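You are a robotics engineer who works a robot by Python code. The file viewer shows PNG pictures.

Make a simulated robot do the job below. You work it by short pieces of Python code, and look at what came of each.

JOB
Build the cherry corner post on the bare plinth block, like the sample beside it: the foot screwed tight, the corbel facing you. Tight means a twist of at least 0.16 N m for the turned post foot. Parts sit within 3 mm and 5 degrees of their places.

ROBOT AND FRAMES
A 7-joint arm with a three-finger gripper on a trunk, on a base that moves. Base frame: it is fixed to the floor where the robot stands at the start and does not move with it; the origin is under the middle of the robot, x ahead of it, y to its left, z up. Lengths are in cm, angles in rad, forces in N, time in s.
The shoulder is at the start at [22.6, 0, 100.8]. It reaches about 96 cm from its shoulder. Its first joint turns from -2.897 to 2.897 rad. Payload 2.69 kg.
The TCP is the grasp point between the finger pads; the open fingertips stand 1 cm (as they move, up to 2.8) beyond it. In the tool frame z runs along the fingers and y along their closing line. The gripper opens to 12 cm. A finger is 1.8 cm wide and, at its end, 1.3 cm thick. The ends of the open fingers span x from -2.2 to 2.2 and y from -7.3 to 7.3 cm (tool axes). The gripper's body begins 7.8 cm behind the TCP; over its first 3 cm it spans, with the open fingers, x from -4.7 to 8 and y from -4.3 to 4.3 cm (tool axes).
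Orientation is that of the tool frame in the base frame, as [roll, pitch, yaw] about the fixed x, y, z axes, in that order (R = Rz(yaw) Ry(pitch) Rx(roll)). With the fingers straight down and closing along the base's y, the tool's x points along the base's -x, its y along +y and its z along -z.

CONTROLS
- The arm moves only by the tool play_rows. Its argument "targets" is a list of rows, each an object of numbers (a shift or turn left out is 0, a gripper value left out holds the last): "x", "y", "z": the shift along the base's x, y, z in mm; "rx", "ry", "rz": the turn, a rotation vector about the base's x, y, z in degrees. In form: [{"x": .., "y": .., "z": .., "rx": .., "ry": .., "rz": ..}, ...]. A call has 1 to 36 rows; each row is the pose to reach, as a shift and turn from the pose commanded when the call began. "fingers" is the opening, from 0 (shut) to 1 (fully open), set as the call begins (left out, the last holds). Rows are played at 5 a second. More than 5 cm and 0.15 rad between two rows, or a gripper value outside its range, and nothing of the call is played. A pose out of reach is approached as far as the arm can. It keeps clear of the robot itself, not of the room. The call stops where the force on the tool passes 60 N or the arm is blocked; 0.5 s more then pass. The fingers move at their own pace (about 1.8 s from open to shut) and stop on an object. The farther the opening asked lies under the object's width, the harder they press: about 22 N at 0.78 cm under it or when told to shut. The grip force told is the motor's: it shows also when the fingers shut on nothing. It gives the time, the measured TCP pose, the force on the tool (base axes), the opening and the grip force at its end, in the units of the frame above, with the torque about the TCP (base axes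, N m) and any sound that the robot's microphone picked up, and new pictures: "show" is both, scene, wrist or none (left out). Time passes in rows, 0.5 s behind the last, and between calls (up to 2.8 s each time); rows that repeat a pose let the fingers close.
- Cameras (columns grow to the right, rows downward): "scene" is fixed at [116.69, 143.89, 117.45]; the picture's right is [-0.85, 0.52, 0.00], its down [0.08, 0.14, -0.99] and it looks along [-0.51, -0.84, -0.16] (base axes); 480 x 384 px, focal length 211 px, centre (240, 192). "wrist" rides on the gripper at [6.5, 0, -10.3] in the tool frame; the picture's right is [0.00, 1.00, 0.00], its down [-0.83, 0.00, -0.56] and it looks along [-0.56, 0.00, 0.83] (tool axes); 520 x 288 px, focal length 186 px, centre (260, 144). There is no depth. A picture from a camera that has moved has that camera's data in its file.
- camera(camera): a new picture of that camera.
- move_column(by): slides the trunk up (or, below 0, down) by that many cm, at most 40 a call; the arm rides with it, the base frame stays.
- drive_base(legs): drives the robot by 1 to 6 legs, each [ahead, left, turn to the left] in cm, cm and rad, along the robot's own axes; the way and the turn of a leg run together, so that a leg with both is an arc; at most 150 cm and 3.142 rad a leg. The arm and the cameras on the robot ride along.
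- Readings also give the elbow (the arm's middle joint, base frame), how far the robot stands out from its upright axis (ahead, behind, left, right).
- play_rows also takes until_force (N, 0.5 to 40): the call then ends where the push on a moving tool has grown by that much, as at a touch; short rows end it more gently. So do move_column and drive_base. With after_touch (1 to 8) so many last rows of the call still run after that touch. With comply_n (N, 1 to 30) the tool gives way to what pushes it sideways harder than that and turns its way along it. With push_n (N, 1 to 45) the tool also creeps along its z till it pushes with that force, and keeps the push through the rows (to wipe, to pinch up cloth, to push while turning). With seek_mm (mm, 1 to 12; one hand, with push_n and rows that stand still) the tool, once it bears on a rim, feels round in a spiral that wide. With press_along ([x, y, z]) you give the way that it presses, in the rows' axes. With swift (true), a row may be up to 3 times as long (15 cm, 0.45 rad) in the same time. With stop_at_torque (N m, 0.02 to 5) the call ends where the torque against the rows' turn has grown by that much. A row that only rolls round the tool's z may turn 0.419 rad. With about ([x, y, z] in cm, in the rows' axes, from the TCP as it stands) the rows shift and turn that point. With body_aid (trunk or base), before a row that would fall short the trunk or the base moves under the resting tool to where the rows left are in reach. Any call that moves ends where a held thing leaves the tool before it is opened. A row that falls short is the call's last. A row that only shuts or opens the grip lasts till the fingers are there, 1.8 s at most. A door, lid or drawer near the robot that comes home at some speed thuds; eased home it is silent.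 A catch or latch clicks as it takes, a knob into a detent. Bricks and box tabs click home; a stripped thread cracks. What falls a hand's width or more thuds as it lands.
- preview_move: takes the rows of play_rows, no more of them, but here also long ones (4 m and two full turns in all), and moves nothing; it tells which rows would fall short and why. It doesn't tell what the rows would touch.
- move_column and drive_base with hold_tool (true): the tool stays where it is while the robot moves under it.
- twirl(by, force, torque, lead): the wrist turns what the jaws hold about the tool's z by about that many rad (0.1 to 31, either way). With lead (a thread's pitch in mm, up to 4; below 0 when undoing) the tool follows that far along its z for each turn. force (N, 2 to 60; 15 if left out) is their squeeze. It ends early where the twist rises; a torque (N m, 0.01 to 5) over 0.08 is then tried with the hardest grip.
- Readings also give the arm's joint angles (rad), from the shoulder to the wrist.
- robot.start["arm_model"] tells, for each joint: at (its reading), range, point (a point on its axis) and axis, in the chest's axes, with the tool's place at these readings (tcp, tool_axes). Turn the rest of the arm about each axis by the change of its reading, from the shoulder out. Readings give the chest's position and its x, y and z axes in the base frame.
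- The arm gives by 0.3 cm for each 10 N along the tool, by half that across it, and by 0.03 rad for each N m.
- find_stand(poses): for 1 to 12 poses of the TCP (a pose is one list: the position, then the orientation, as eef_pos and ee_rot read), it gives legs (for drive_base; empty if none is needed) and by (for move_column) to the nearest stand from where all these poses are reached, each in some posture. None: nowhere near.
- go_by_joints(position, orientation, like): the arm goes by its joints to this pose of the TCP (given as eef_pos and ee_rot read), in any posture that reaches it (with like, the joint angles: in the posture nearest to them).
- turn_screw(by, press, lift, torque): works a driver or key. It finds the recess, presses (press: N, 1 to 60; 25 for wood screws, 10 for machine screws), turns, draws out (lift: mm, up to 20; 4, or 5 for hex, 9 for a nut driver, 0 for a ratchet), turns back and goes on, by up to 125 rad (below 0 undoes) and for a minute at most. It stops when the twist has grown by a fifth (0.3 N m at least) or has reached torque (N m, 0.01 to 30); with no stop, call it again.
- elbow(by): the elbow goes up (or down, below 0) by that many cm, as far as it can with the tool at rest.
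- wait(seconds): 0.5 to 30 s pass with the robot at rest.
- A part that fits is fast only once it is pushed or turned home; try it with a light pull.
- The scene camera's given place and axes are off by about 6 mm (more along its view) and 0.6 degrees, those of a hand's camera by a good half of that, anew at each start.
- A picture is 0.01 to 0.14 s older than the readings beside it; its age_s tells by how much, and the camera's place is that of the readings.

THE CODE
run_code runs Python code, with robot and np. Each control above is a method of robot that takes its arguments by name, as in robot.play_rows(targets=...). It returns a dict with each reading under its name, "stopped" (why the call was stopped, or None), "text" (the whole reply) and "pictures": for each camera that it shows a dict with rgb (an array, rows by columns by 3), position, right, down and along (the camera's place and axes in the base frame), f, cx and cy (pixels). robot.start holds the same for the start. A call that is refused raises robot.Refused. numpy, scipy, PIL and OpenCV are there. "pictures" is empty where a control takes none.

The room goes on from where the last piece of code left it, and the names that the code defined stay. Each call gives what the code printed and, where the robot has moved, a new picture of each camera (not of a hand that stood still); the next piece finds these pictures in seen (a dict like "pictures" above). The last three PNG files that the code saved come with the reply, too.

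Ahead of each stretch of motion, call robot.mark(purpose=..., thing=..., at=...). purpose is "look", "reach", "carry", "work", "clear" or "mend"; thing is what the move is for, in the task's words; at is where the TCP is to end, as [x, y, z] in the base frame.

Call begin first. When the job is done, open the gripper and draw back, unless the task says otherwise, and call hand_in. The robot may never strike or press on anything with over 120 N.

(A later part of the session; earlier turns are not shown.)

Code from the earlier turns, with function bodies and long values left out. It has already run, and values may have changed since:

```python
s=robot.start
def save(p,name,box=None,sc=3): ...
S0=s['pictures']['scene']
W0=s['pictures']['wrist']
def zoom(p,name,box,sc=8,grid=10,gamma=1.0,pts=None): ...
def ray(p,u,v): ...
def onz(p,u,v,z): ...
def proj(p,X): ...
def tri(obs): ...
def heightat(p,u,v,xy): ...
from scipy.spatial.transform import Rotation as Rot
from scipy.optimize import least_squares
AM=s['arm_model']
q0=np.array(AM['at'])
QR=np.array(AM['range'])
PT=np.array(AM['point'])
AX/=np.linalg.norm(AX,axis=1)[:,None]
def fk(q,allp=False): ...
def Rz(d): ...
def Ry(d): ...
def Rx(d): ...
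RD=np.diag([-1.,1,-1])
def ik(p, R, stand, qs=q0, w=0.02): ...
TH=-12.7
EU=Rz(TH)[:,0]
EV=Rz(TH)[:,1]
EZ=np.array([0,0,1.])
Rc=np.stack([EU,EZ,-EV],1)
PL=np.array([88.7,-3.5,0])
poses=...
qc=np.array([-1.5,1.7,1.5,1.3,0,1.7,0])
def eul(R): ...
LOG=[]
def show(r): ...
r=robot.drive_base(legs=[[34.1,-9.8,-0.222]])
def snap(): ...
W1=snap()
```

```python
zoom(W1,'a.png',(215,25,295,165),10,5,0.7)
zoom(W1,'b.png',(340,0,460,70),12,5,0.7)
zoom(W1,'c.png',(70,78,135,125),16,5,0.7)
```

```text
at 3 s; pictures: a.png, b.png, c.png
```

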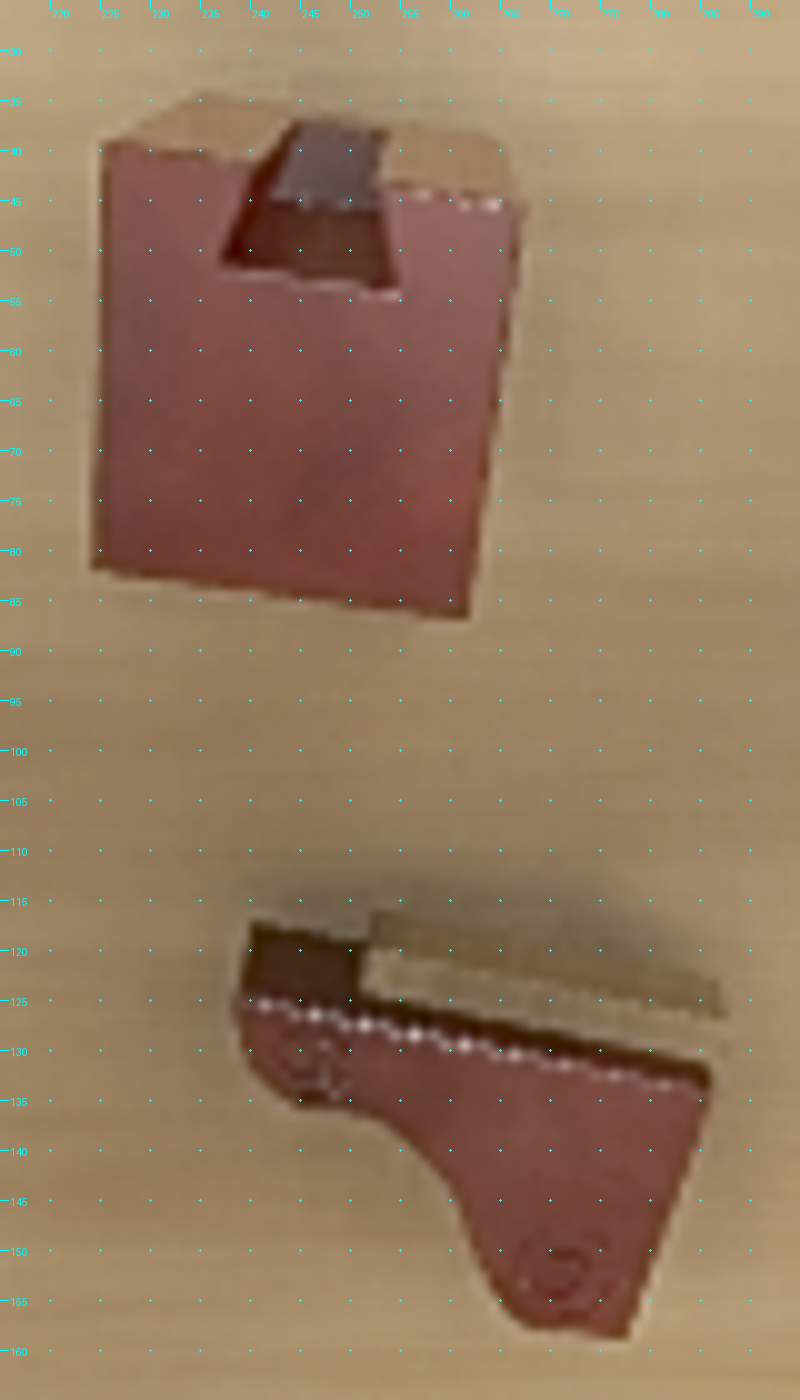

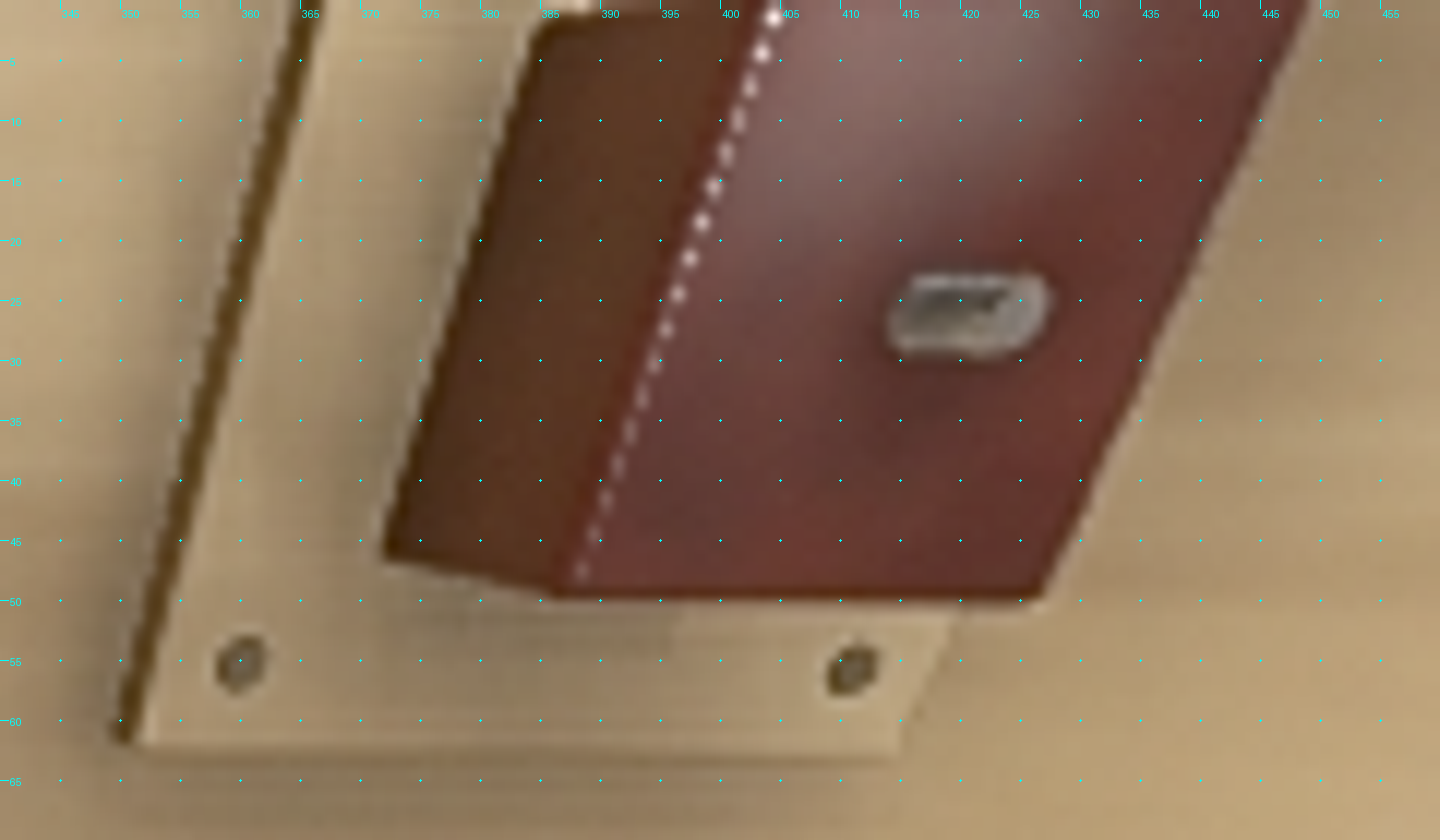

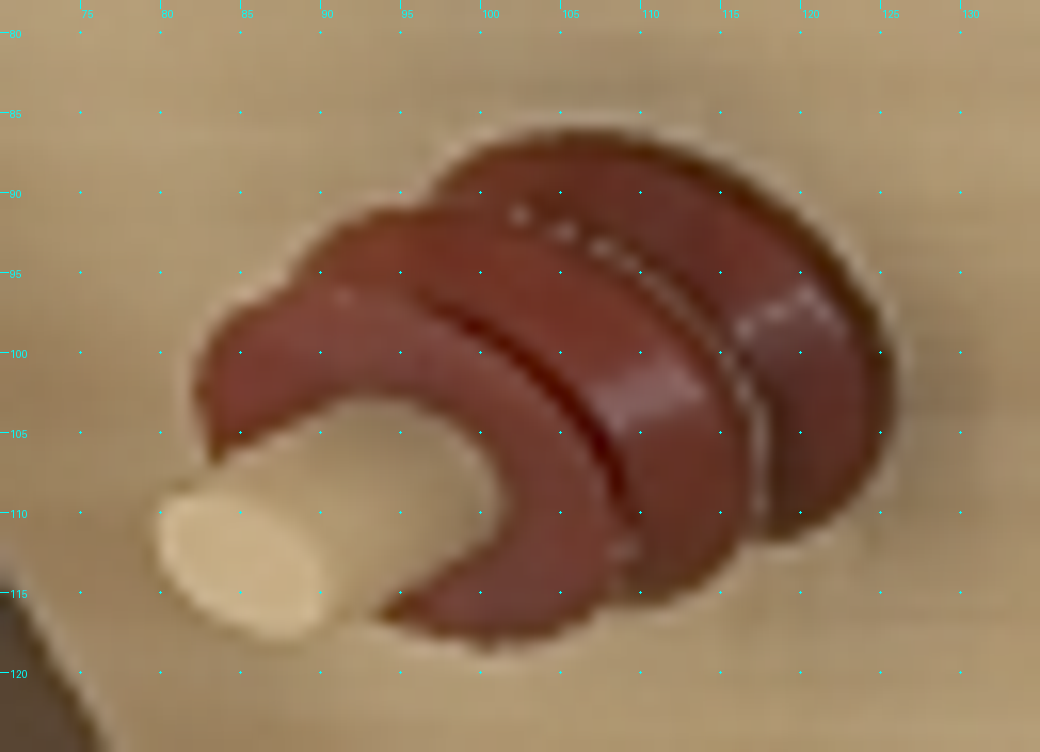

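```python
zoom(W1,'a.png',(300,160,370,245),14,5,0.7)
zoom(W1,'b.png',(230,108,295,165),18,5,0.7)
zoom(W0,'c.png',(220,150,290,210),16,5,0.7)
```

```text
at 3 s; pictures: a.png, b.png, c.png
```

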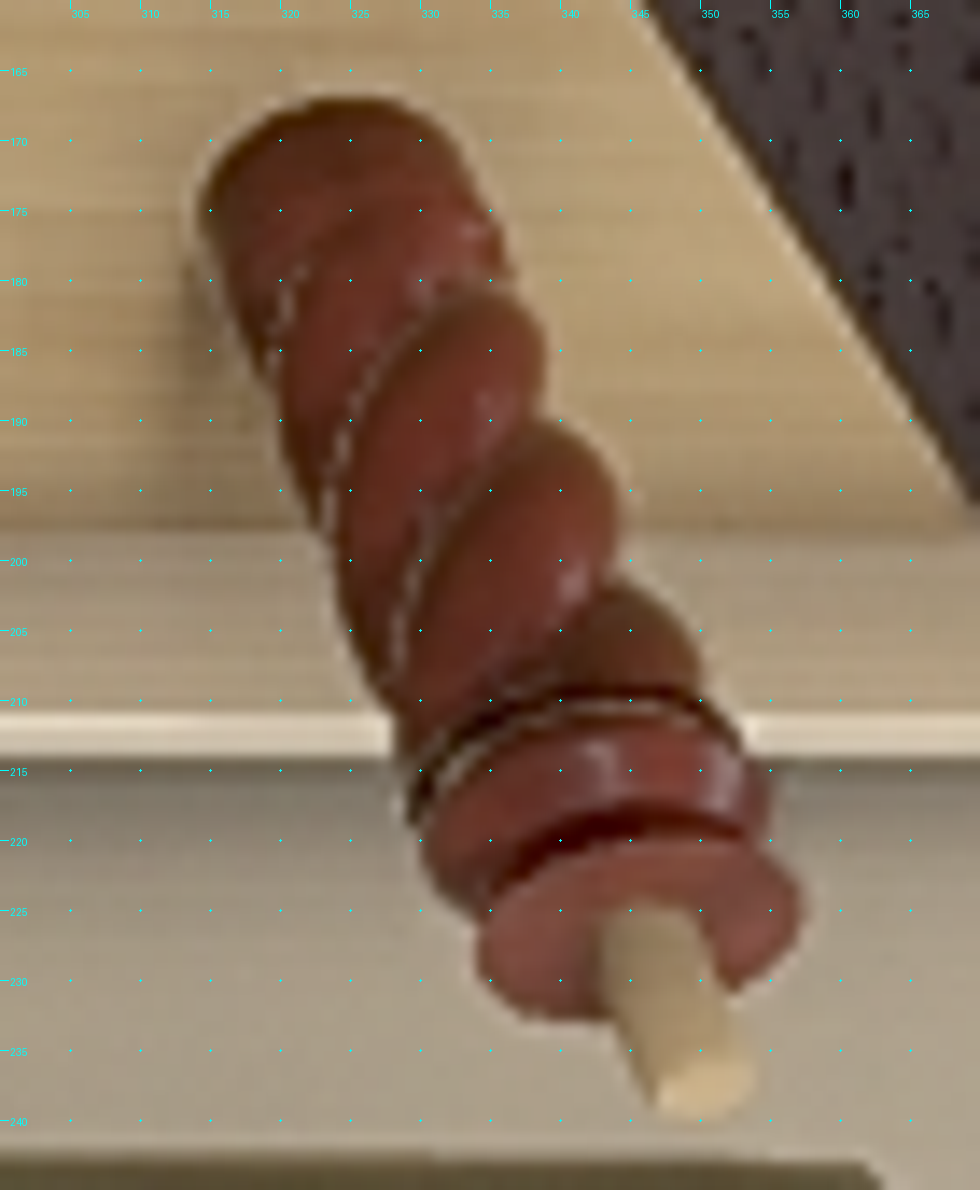

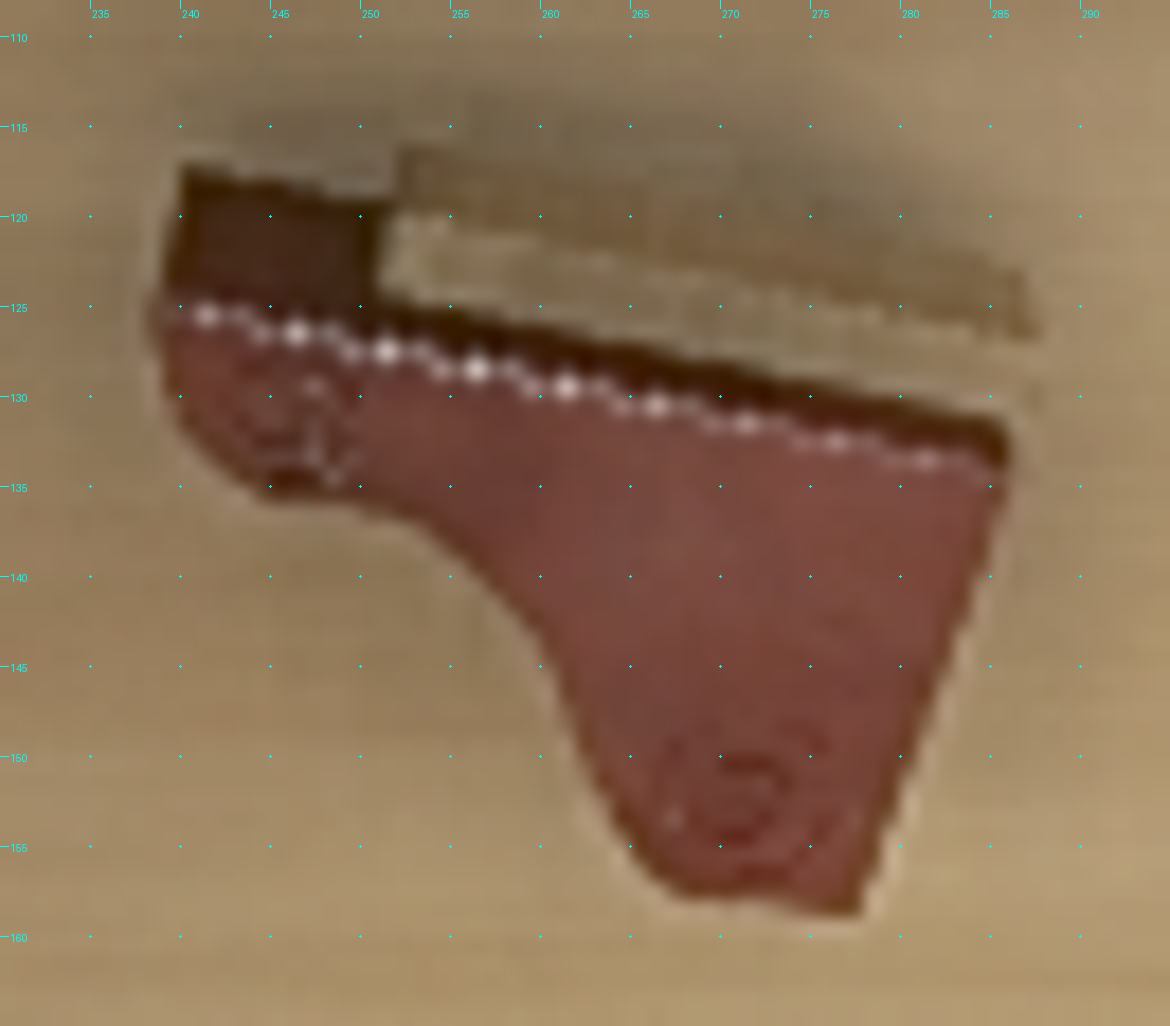

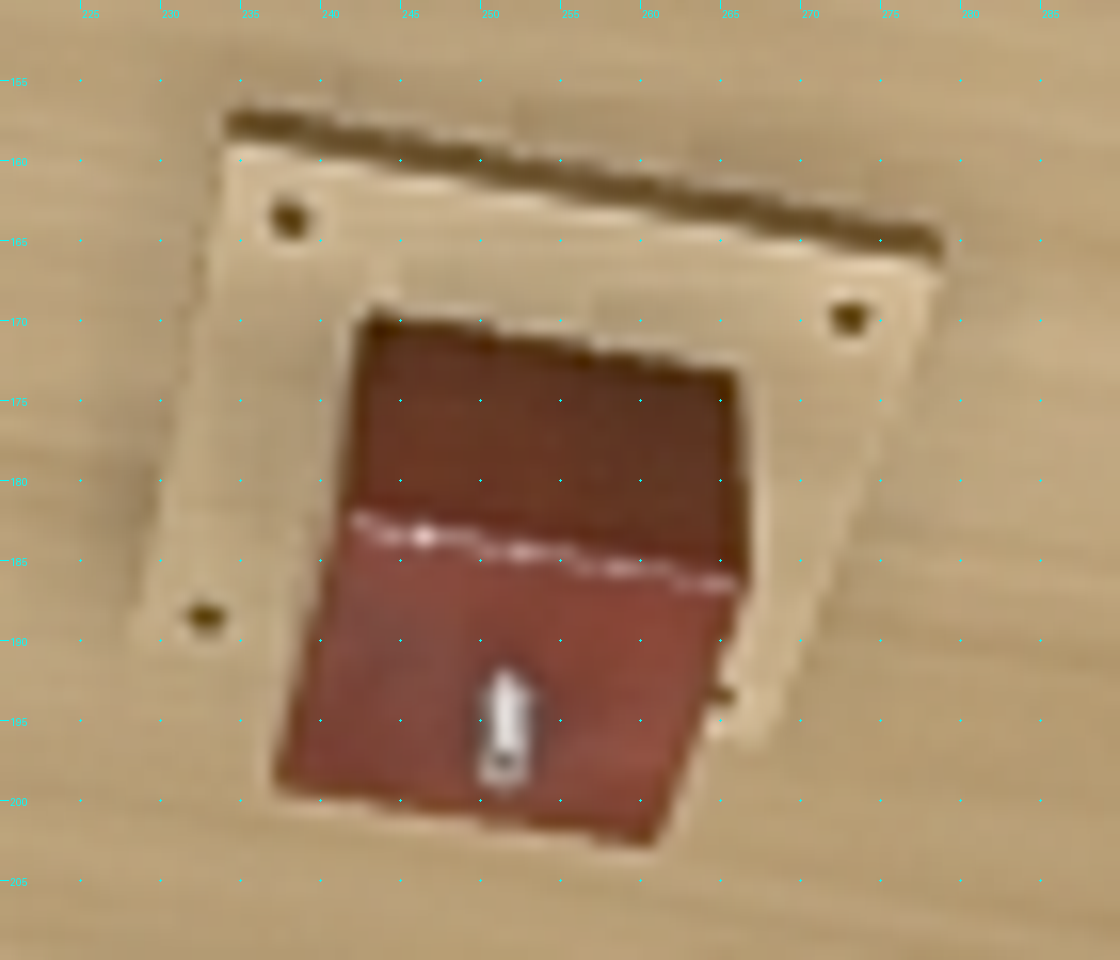

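```python
OBS={ # name: {log index:(u,v)}
'scr_fr':{0:(232.8,188.5),1:(360.0,55.3)},
'scr_fl':{0:(264.6,193.5),1:(411.0,55.9)},
'scr_nr':{0:(238.0,163.7)},
'scr_nl':{0:(273.1,169.8)},
'blk_fr':{0:(236.9,199.3),1:(386.8,50.0)},
'blk_fl':{0:(260.9,202.9),1:(426.8,50.2)},
'bolt':{0:(251.4,198.2),1:(423.8,26.2)},
'footpeg':{0:(26.5,200.6),1:(85.2,113.3)},
'head_nl':{0:(151.8,201),1:(267.3,45.3)},
'head_fl':{0:(150.7,215.3),1:(261.8,87.0)},
'head_nr':{0:(127.8,196.5),1:(225.2,39.0)},
'slot_l':{0:(143,202.5),1:(254.9,54.1)},
'slot_r':{0:(133.6,200.6),1:(237.0,51.6)},
'corb_tip':{0:(179.4,233.7),1:(277.8,159.0)},
'corb_root':{0:(184.7,222),1:(286.2,134.0)},
'sscr_nr':{0:(311,223.3),1:(474.3,110.2)},
}
for n,o in OBS.items():
    if len(o)>1: print(n,*tri([(LOG[i][1],*uv) for i,uv in o.items()]))
print('shaft peg',tri([(W1,350.3,237.5),(S0,104.5,199.3)]))
print('shaft top',tri([(W1,345.6,226.5),(S0,105,202.8)]))
def RT(r): return Rot.from_euler('xyz',r['ee_rot']).as_matrix(),np.array(r['eef_pos'])
for r_,w,_ in LOG:
    R,p=RT(r_);print(R.T@(w['position']-p),np.round(R.T@w['along'],4).tolist(),w['f'])
```

```text
scr_fr [91.25 -9.15 75.43] [0.03, 0.03]
scr_fl [93.37  0.02 75.38] [0.01, 0.01]
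blk_fr [90.12 -7.34 80.29] [0.05, 0.05]
blk_fl [91.56 -1.08 80.21] [0.0, 0.0]
bolt [87.73 -3.49 81.82] [0.04, 0.04]
footpeg [ 88.89 -59.7   81.9 ] [0.07, 0.07]
head_nl [ 84.93 -25.58  85.13] [0.04, 0.04]
head_fl [ 90.13 -27.47  85.15] [0.07, 0.07]
head_nr [ 83.21 -30.54  85.22] [0.24, 0.24]
slot_l [ 85.49 -27.55  85.19] [0.21, 0.21]
slot_r [ 84.82 -29.68  85.1 ] [0.0, 0.0]
corb_tip [109.5  -27.68  78.34] [0.03, 0.03]
corb_root [103.37 -24.73  78.08] [0.05, 0.05]
sscr_nr [107.86  15.85  75.38] [0.09, 0.09]
shaft peg (array([122.16, -15.71,  91.26]), [0.43, 0.43])
shaft top (array([122.09, -15.76,  88.9 ]), [0.4, 0.4])
[  6.4   -0.08 -10.16] [-0.5561, 0.0003, 0.8311] 186.2
[  6.39  -0.08 -10.29] [-0.554, 0.0005, 0.8326] 186.2
at 3 s; pictures: none, as the robot has not moved
```

```python
from scipy.interpolate import PchipInterpolator
def mkrows(p0,R0,way,step=4.0,astep=0.135,nmin=2,ease=True):
    """way: list of (p, rotation); smooth path through them. rotation vectors are unwrapped piecewise"""
    P=[np.array(p0,float)]+[np.array(w[0],float) for w in way];Rs=[R0]+[w[1] for w in way]
    rv=[Rot.from_matrix(Rs[i+1]@Rs[i].T).as_rotvec() for i in range(len(way))]
    d=[max(np.linalg.norm(P[i+1]-P[i])/step,np.linalg.norm(rv[i])/astep,1e-3) for i in range(len(way))]
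    T=np.r_[0,np.cumsum(d)];f=PchipInterpolator(T,np.array(P))
    n=max(nmin,int(np.ceil(T[-1]+(1.2 if ease else 0))))
    while True:
        w=np.ones(n)
        if ease and n>=3: w[0]=.5;w[-1]=.35
        if ease and n>=6: w[-2]=.75
        ts=np.cumsum(w)/w.sum()*T[-1];rows=[];out=[]
        for t in ts:
            i=min(np.searchsorted(T,t,side='right')-1,len(way)-1)
            R=Rot.from_rotvec(rv[i]*(t-T[i])/d[i]).as_matrix()@Rs[i];p=f(min(t,T[-1]));out.append((p,R))
            a=np.degrees(Rot.from_matrix(R@R0.T).as_rotvec());b=(p-P[0])*10
            rows.append(dict(x=float(b[0]),y=float(b[1]),z=float(b[2]),rx=float(a[0]),ry=float(a[1]),rz=float(a[2])))
        pp=np.array([P[0]]+[o[0] for o in out]);RR=[R0]+[o[1] for o in out]
        if np.linalg.norm(np.diff(pp,axis=0),axis=1).max()<max(4.9,step*1.2) and max(Rot.from_matrix(RR[k+1]@RR[k].T).magnitude() for k in range(n))<max(.148,astep*1.05): break
        n+=1
    return rows,out
CUR={}
def sync(r): CUR['R'],CUR['p']=RT(r)
sync(r)
def go(way,step=4.0,astep=0.135,nmin=2,ease=True,hold=0,prev=False,**kw):
    global r
    rows,out=mkrows(CUR['p'],CUR['R'],way,step,astep,nmin,ease)
    rows+= [rows[-1]]*hold
    if prev:
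        print(len(rows),robot.preview_move(targets=rows)['text']);return out
    r=robot.play_rows(targets=rows,**kw);print(len(rows),'rows');print(brief(r))
    if r['stopped'] or any(k in kw for k in('push_n','comply_n')): sync(r)
    else: CUR['p'],CUR['R']=out[-1]
    return r
def brief(r): return '\n'.join(l for l in r['text'].split('\n') if not l.startswith(('stands out','chest axes','robot x','trunk travel')))
def D(yaw): return Rz(yaw)@RD
robot.mark(purpose='reach',thing='turned post foot',at=[88.9,-59.7,78.5])
go([([88.9,-54,93],D(50)),([88.9,-59.7,87],D(70))],fingers=0.65)
W2=snap();zoom(W2,'a.png',(0,0,520,288),3,20,0.8)
```

```text
12 rows
clock: 5.4
eef_pos: [88.66, -59.57, 86.77]
ee_rot: [-3.136, -0.002, -1.92]
wrist_force: [-0.9, -0.4, -0.1]
ft_torque: [0.02, -0.02, -0.03]
finger_gap: 7.81
finger_force: 0.0
joint angles: [-0.173, 1.848, 1.587, 1.634, 1.299, 1.536, 0.246]
elbow: [89.25, -23.39, 110.35]
joints allow a turn about the tool's z of: [2.793, -3.316]
chest position: [44.88, -16.06, 100.78]
LOG 2
at 5 s; pictures: scene, wrist, a.png
```

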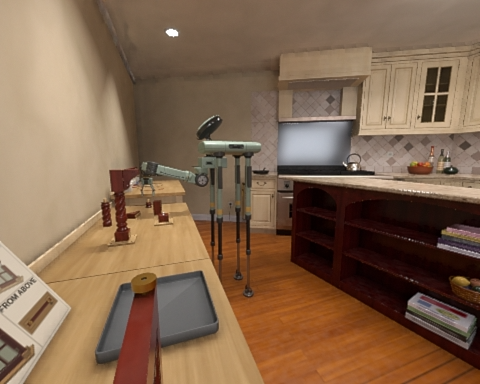

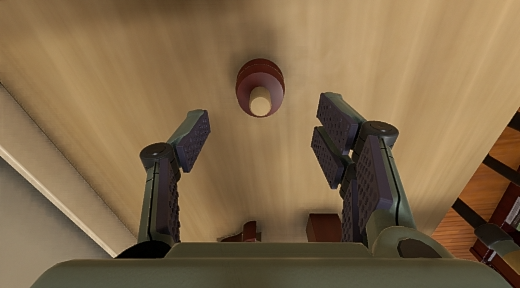

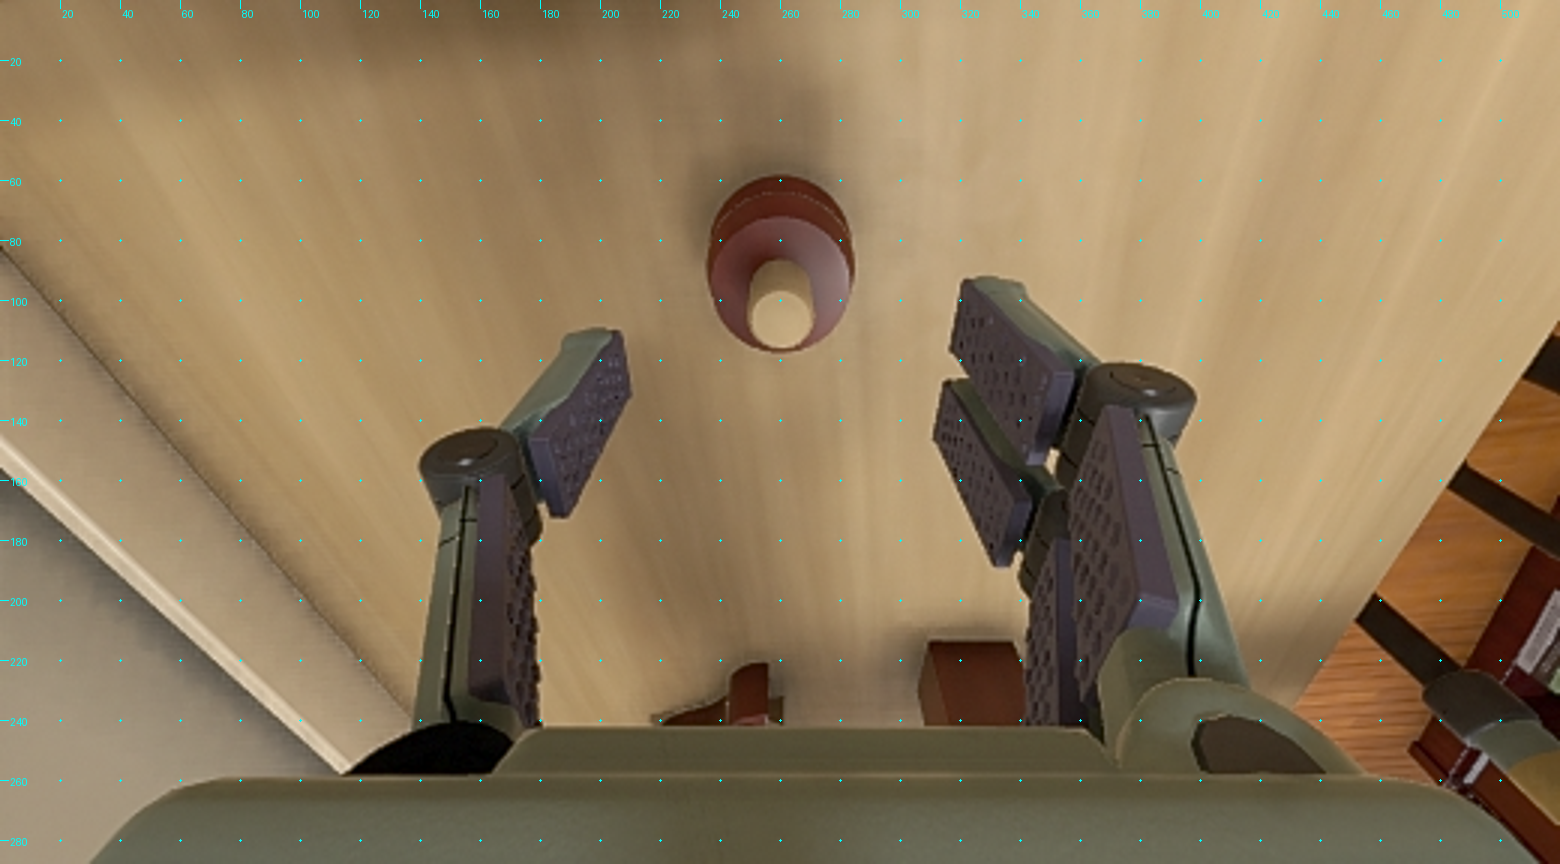

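```python
zoom(W2,'a.png',(228,52,294,124),14,5,0.7)
zoom(W2,'b.png',(205,205,350,248),10,5,0.7)
zoom(W2,'c.png',(165,85,365,195),8,10,0.6)
OBS['footpeg'][2]=(260.3,106.2)
print(tri([(LOG[i][1],*uv) for i,uv in OBS['footpeg'].items()]),tri([(LOG[i][1],*OBS['footpeg'][i]) for i in (1,2)]))
for r_,w,_ in LOG:
    R,p=RT(r_);print(R.T@(w['position']-p),np.round(R.T@w['along'],4).tolist(),np.round(R.T@w['right'],4).tolist(),w['f'])
    a,b=fk(np.array(r_['joint angles']));C=np.array(r_['chest axes']).T;print('  fk',C@a+r_['chest position'],p)
```

```text
(array([ 88.82, -59.7 ,  81.89]), [0.07, 0.12, 0.14]) (array([ 88.81, -59.7 ,  81.81]), [0.12, 0.12])
[  6.4   -0.08 -10.16] [-0.5561, 0.0003, 0.8311] [0.0035, 1.0, 0.0019] 186.2
  fk [ 57.44  -1.43 102.44] [ 57.35  -1.35 102.54]
[  6.39  -0.08 -10.29] [-0.554, 0.0005, 0.8326] [0.0038, 1.0, 0.002] 186.2
  fk [ 88.22 -27.2  102.39] [ 88.29 -27.19 102.55]
[  6.4   -0.14 -10.37] [-0.5555, 0.0051, 0.8315] [0.0056, 1.0, -0.0024] 186.2
  fk [ 88.82 -59.62  86.82] [ 88.66 -59.57  86.77]
at 5 s; pictures: a.png, b.png, c.png
```

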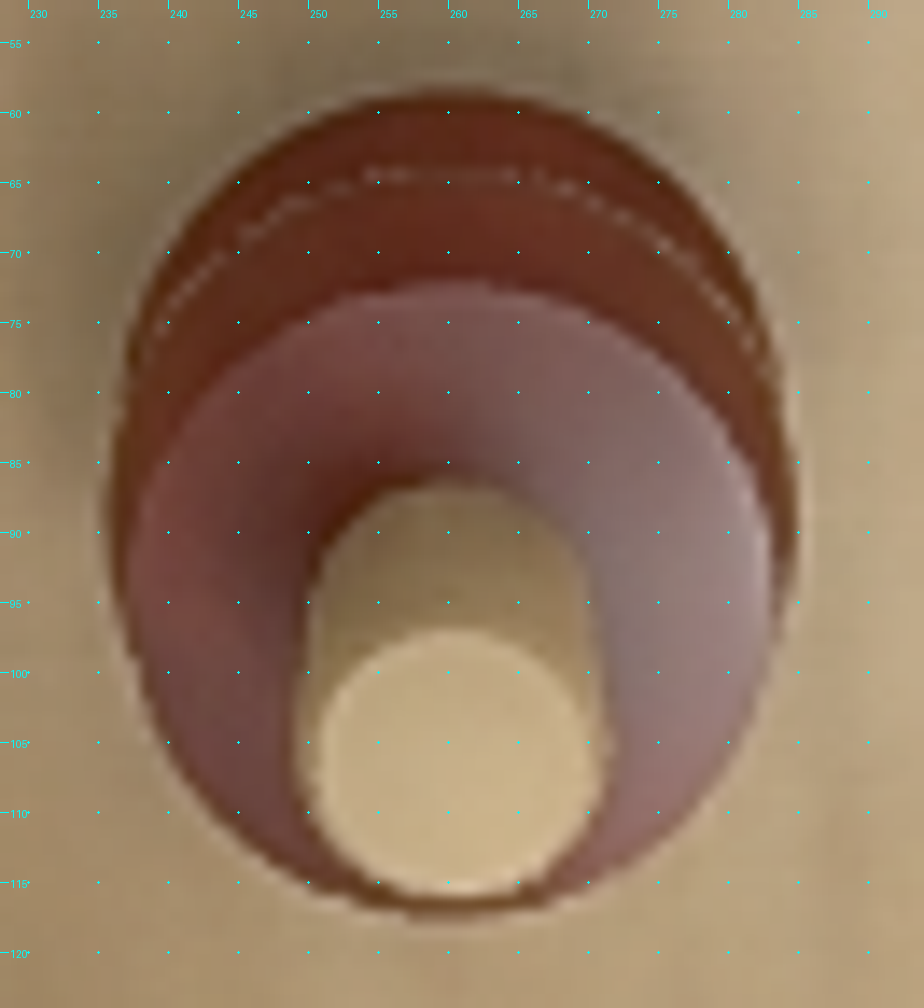

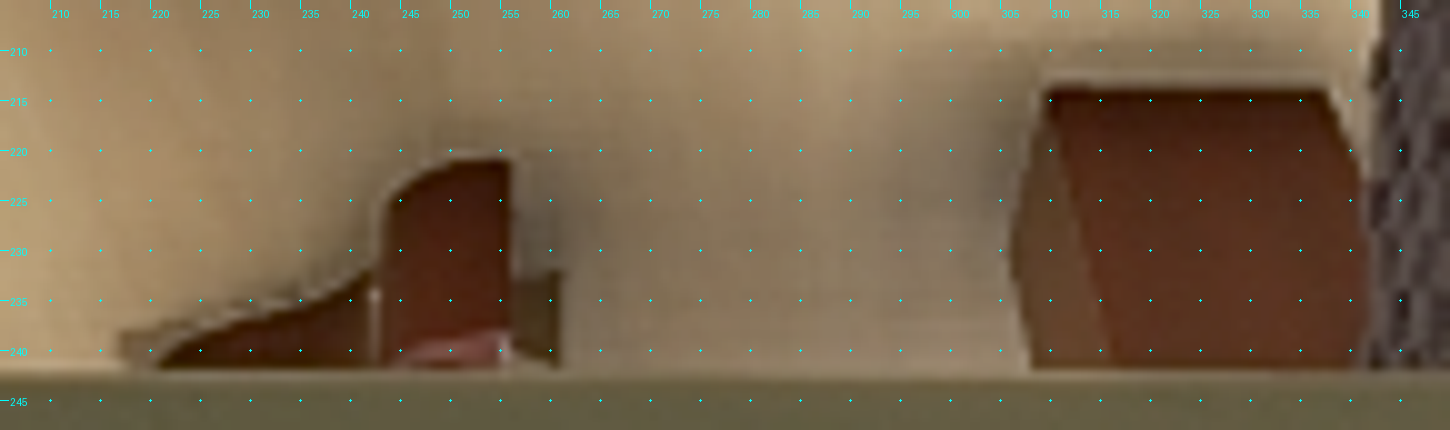

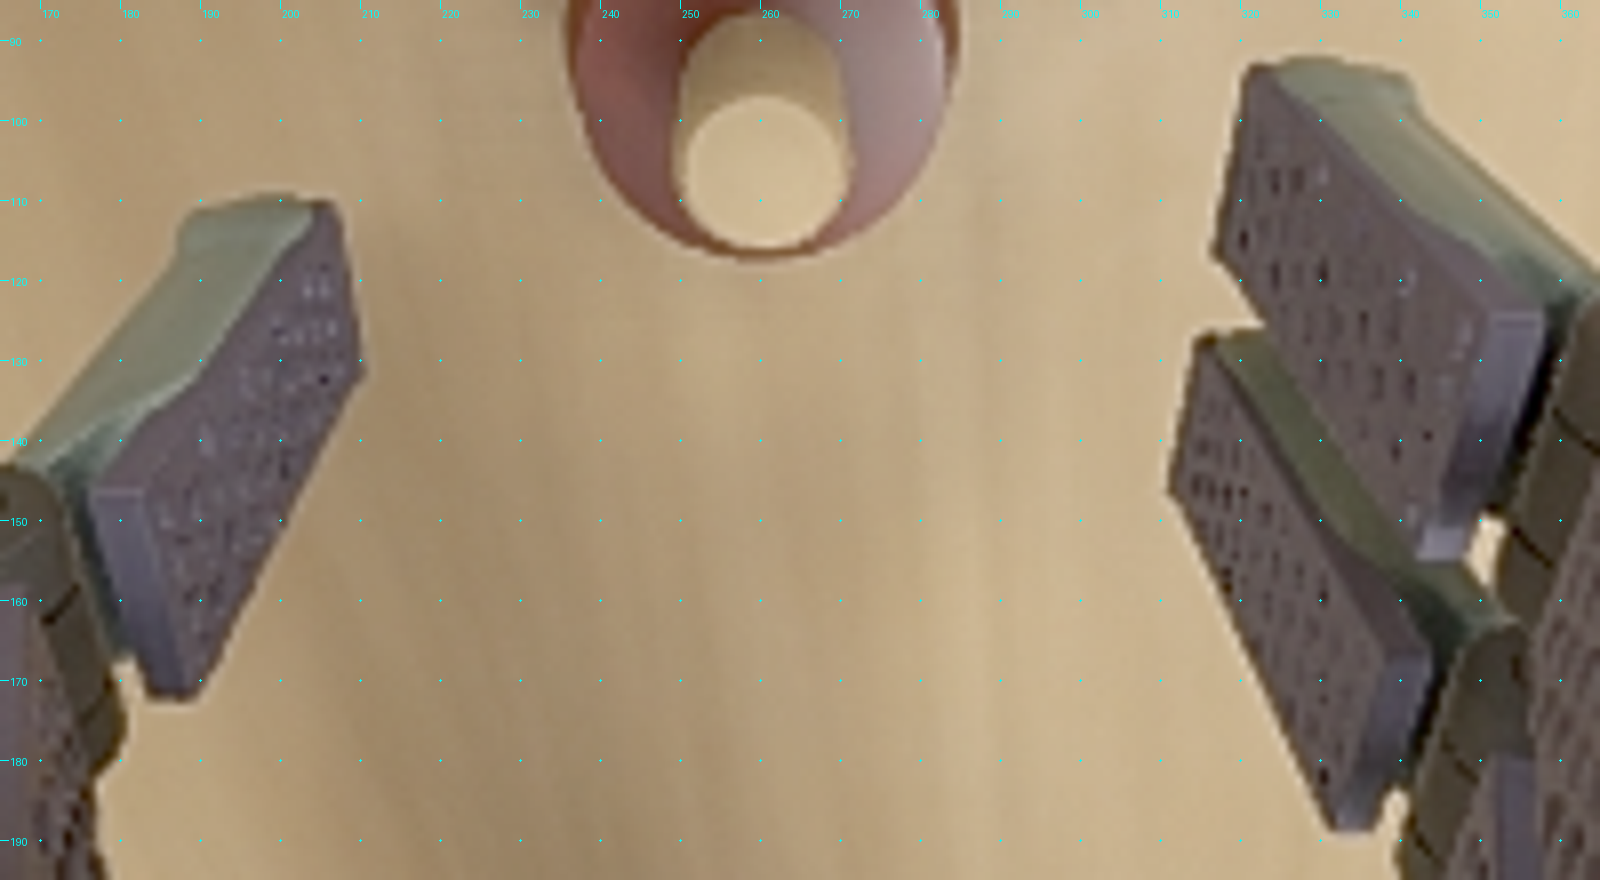

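```python
zoom(W1,'a.png',(105,110,185,200),12,5,0.55)
zoom(W1,'b.png',(335,92,430,215),10,5,0.55)
```

```text
at 5 s; pictures: a.png, b.png
```

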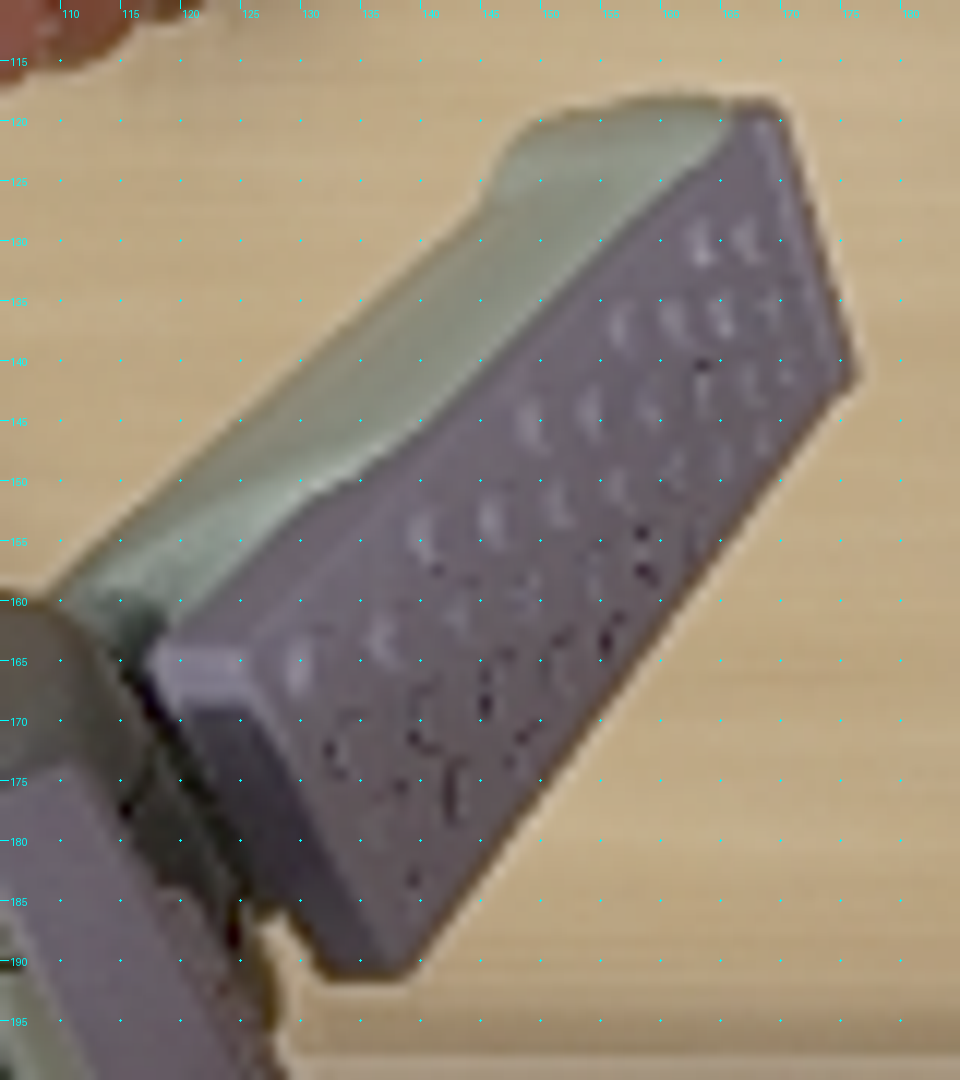

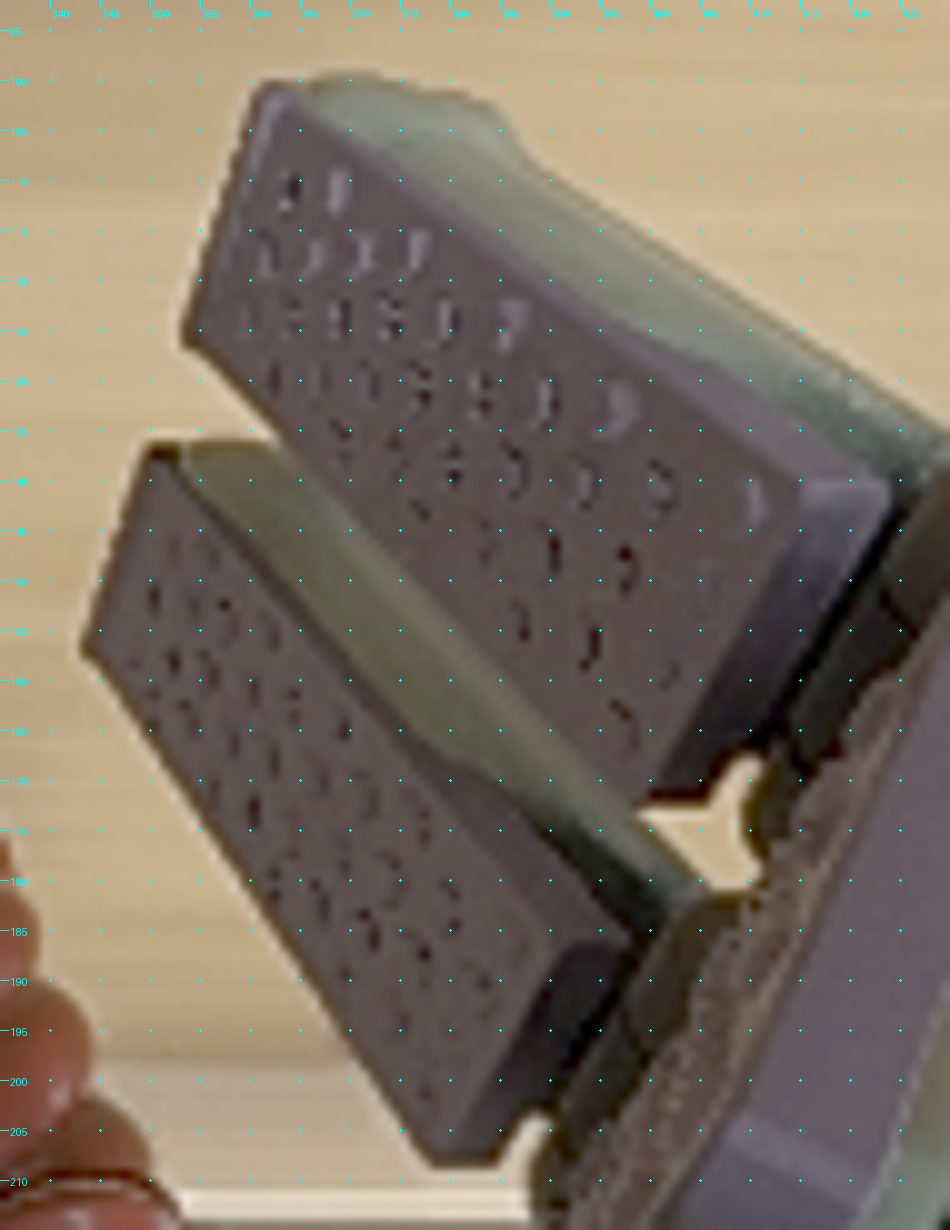

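```python
def camR(w):
    M=np.stack([w['right'],w['down'],w['along']],1);U,_,V=np.linalg.svd(M);return U@V
def fkw(r_):
    a,b=fk(np.array(r_['joint angles']));C=np.array(r_['chest axes']).T;U,_,V=np.linalg.svd(C@b);return U@V,C@a+r_['chest position']
def givenmount():
    ps=[];Rs=[]
    for r_,w,_ in LOG:
        R,p=fkw(r_);ps.append(R.T@(w['position']-p));Rs.append(R.T@camR(w))
    return np.mean(ps,0),Rot.from_matrix(Rs).mean().as_matrix(),np.array(ps),Rs
gp,gR,ps,Rs=givenmount();print(ps,[np.degrees(Rot.from_matrix(x@gR.T).as_rotvec()) for x in Rs])
def toolpose(w):
    R=camR(w)@gR.T;return R,np.array(w['position'])-R@gp
# pad corners: (gap, end(0 tip,1 root), finger centre x, edge sign, side, u, v)
PAD=[(12,0,0,1,-1,170.2,118.3),(12,0,0,-1,-1,176.6,141.8),(12,1,0,1,-1,124.3,164.3),(12,1,0,-1,-1,138.3,191.8),
(12,0,1.3,1,1,360.8,100),(12,0,1.3,-1,1,352.8,125.8),(12,0,-1.3,1,1,349.6,136.1),(12,0,-1.3,-1,1,342.8,157.2),(12,1,1.3,1,1,416,140.8),(12,1,1.3,-1,1,399,172.3),(12,1,-1.3,1,1,391.6,185.6),(12,1,-1.3,-1,1,378.2,208.6),
(7.8,0,0,1,-1,207,110),(7.8,0,0,-1,-1,210.7,131.8),(7.8,1,0,1,-1,182,146.4),(7.8,1,0,-1,-1,189.5,172.5),
(7.8,0,1.3,1,1,320.8,93),(7.8,0,1.3,-1,1,316.3,117),(7.8,0,-1.3,1,1,314.5,127),(7.8,0,-1.3,-1,1,310.8,146.5),(7.8,1,1.3,1,1,351.6,124.2),(7.8,1,1.3,-1,1,342,154.7),(7.8,1,-1.3,1,1,338.2,166.5),(7.8,1,-1.3,-1,1,331.2,188.7)]
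def ba(verbose=True):
    global mp,mR,mf,PTS,k1
    names=[n for n,o in OBS.items() if len(o)>1];gaps=sorted({p[0] for p in PAD})
    X0=np.array([tri([(LOG[i][1],*uv) for i,uv in OBS[n].items()])[0] for n in names])
    TP=[toolpose(l[1]) for l in LOG]
    def pr(x,Xt):
        c=(Rot.from_rotvec(x[3:6]).as_matrix()@gR).T@(Xt-gp-x[:3]);return np.array([260,144])+(186.2+x[6])*c[:2]/c[2]
    def f(x):
        res=list(x[:3]/0.3)+list(x[3:6]/0.007)+[x[6]/1.0,(x[8]-.9)/.05,(x[9]-1)/.03]
        zs=dict(zip(gaps,x[10:10+len(gaps)]));res.append((zs[12]-1.0)/.07)
        for g,e,xc,sg,sd,u,v in PAD: res+=list((pr(x,np.array([xc*x[9]+sg*x[8],sd*g/2,zs[g]-e*x[7]]))-[u,v])/0.6)
        X=x[10+len(gaps):].reshape(-1,3)
        for n,Xw in zip(names,X):
            for i,uv in OBS[n].items(): res+=list((pr(x,TP[i][0].T@(Xw-TP[i][1]))-uv)/0.4)
        return np.array(res)
    o=least_squares(f,np.r_[np.zeros(7),4.3,.9,1,np.ones(len(gaps))*1.5,X0.ravel()],loss='soft_l1');x=o.x
    mp=gp+x[:3];mR=Rot.from_rotvec(x[3:6]).as_matrix()@gR;mf=186.2+x[6];PTS=dict(zip(names,x[10+len(gaps):].reshape(-1,3)))
    sd=np.sqrt(np.diag(np.linalg.inv(o.jac.T@o.jac)))
    print('mount',mp,'dR',np.degrees(x[3:6]),'f',round(mf,2),'sd',sd[:3],np.degrees(sd[3:6]),'pad',x[7:10],dict(zip(gaps,x[10:10+len(gaps)].round(2))),'rms',np.sqrt(np.mean(o.fun**2)).round(2))
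    if verbose:
        for n in names: print(' ',n,PTS[n])
def cam(i):
    w=LOG[i][1];R,p=toolpose(w);C=R@mR
    return dict(rgb=w['rgb'],position=p+R@mp,right=C[:,0],down=C[:,1],along=C[:,2],f=mf,cx=260,cy=144)
OBS['footpeg'][2]=(260.3,106.7)
ba()
for i in range(3): print(toolpose(LOG[i][1])[1])
c2=cam(2);c1=cam(1);c0=cam(0)
F=PTS['footpeg']
print('flange centre',tri([(c1,95.6,107.8),(c2,260.2,95.5),(c0,36.6,193)]))
print('head bottom',heightat(c2,337.6,213.9,PTS['head_nr'][:2]),heightat(c0,170.8,169.2,PTS['head_nl'][:2]))
print('corbel bottom',tri([(c1,240.2,117.2),(c2,256,220.8)]),'top',tri([(c1,238.2,124.8),(c2,256,238.2)]))
```

```text
[[  6.5   -0.02 -10.25]
 [  6.35  -0.08 -10.43]
 [  6.4    0.03 -10.33]] [array([ 0.06, -0.07, -0.01]), array([0.02, 0.  , 0.04]), array([-0.08,  0.07, -0.03])]
mount [ 5.85 -0.33 -9.65] dR [-0.47  0.55 -0.36] f 180.88 sd [0.05 0.04 0.1 ] [0.17 0.13 0.1 ] pad [4.6  0.86 0.97] {7.8: np.float64(2.3), 12: np.float64(0.98)} rms 1.33
  scr_fr [90.86 -8.93 75.4 ]
  scr_fl [92.94  0.31 75.44]
  blk_fr [89.85 -7.14 80.22]
  blk_fl [91.24 -0.86 80.18]
  bolt [87.46 -3.34 81.71]
  footpeg [ 88.88 -59.62  81.56]
  head_nl [ 84.87 -25.6   84.78]
  head_fl [ 90.08 -27.45  84.81]
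  head_nr [ 83.02 -30.77  85.  ]
  slot_l [ 85.53 -27.49  84.75]
  slot_r [ 84.76 -29.74  84.71]
  corb_tip [109.3  -27.46  78.16]
  corb_root [103.12 -24.56  77.9 ]
  sscr_nr [107.31  16.32  75.6 ]
[ 57.37  -1.44 102.37]
[ 88.27 -27.27 102.49]
[ 88.75 -59.59  86.8 ]
flange centre (array([ 88.85, -59.73,  78.96]), [0.01, 0.02, 0.02])
head bottom [ 82.76 -30.8   74.18] [ 84.82 -25.67  74.04]
corbel bottom (array([ 98.7 , -34.08,  74.15]), [0.01, 0.01]) top (array([ 98.65, -34.2 ,  77.86]), [0.07, 0.07])
at 5 s; pictures: none, as the robot has not moved
```

```python
from scipy.ndimage import map_coordinates,gaussian_filter
def edgepts(p,a,b,n=40,w=3.0,ch=None,sign=0):
    im=np.asarray(p['rgb']).astype(float);g=im.mean(2) if ch is None else im[...,ch]
    a=np.array(a,float);b=np.array(b,float);t=(b-a)/np.linalg.norm(b-a);nn=np.array([-t[1],t[0]]);out=[]
    ss=np.arange(-w,w+.01,.1)
    for k in np.linspace(0,1,n):
        c=a+(b-a)*k;v=0
        for o in(-1,0,1):
            P=c+o*t+ss[:,None]*nn;v=v+map_coordinates(g,[P[:,1]-.5,P[:,0]-.5],order=1,mode='nearest')
        d=np.gradient(gaussian_filter(v,5));d=np.abs(d) if sign==0 else d*sign
        j=np.argmax(d);m=(np.abs(ss-ss[j])<1.0);ww=np.clip(d[m]-.5*d[j],0,None)
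        out.append(c+nn*(ss[m]@ww/ww.sum()))
    return np.array(out)
for p,a,b in [(W0,(3,55),(350,128.5)),(W1,(4,3),(94,152)),(W2,(3,147),(112,255))]:
    E=edgepts(p,a,b,15,3);t=(E[-1]-E[0]);t/=np.linalg.norm(t);print((E-E[0])@np.array([-t[1],t[0]]))
tc=dict(position=gp,right=gR[:,0],down=gR[:,1],along=gR[:,2],f=186.2,cx=260,cy=144)
for g,e,xc,sg,sd,u,v in PAD:
    o,d=ray(tc,u,v);print(g,e,round(xc+sg*.9,1),o+d*(sd*g/2-o[1])/d[1], o+d*(xc+sg*.9-o[0])/d[0])
```

```text
[ 0.   -0.01  0.1  -0.01  0.12  0.08 -0.01 -0.05  0.01 -0.1  -0.05  0.04
 -0.02  0.04 -0.  ]
[ 0.   -0.07 -0.03  0.02  0.02  0.07  0.    0.03  0.08  0.    0.01  0.01
  0.02 -0.    0.  ]
[ 0.   -0.21 -0.7  -0.95 -1.38 -1.94 -2.12 -2.53 -2.9  -3.19 -3.36  1.06
  0.87  0.39 -0.  ]
12 0 0.9 [ 0.89 -6.    0.97] [ 0.9  -5.99  0.95]
12 0 -0.9 [-0.95 -6.    0.91] [-0.9  -5.96  0.84]
12 1 0.9 [ 1.06 -6.   -3.99] [ 0.9  -6.17 -3.8 ]
12 1 -0.9 [-0.7 -6.  -4. ] [-0.9  -6.17 -3.82]
12 0 2.2 [2.46 6.   0.34] [2.2  6.4  1.05]
12 0 0.4 [0.74 6.   0.32] [0.4  6.36 0.96]
12 0 -0.4 [-0.03  6.    0.31] [-0.4   6.35  0.92]
12 0 -2.2 [-1.82  6.    0.31] [-2.2   6.28  0.81]
12 1 2.2 [ 2.57  6.   -4.31] [ 2.2   6.58 -3.73]
12 1 0.4 [ 0.97  6.   -4.34] [ 0.4   6.63 -3.71]
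12 1 -0.4 [ 0.16  6.   -4.34] [-0.4   6.54 -3.8 ]
12 1 -2.2 [-1.51  6.   -4.32] [-2.2   6.53 -3.79]
7.8 0 0.9 [ 0.85 -3.9   2.46] [ 0.9  -3.87  2.35]
7.8 0 -0.9 [-1.02 -3.9   2.49] [-0.9  -3.84  2.29]
7.8 1 0.9 [ 1.11 -3.9  -2.66] [ 0.9  -4.06 -2.35]
7.8 1 -0.9 [-0.67 -3.9  -2.62] [-0.9  -4.03 -2.37]
7.8 0 2.2 [2.51 3.9  1.42] [2.2  4.22 2.37]
7.8 0 0.4 [0.83 3.9  1.41] [0.4  4.2  2.32]
7.8 0 -0.4 [0.06 3.9  1.39] [-0.4   4.18  2.23]
7.8 0 -2.2 [-1.63  3.9   1.38] [-2.2   4.18  2.22]
7.8 1 2.2 [ 2.73  3.9  -3.27] [ 2.2   4.46 -2.26]
7.8 1 0.4 [ 1.1   3.9  -3.26] [ 0.4   4.41 -2.34]
7.8 1 -0.4 [ 0.36  3.9  -3.26] [-0.4   4.39 -2.37]
7.8 1 -2.2 [-1.23  3.9  -3.25] [-2.2   4.4  -2.35]
at 5 s; pictures: none, as the robot has not moved
```

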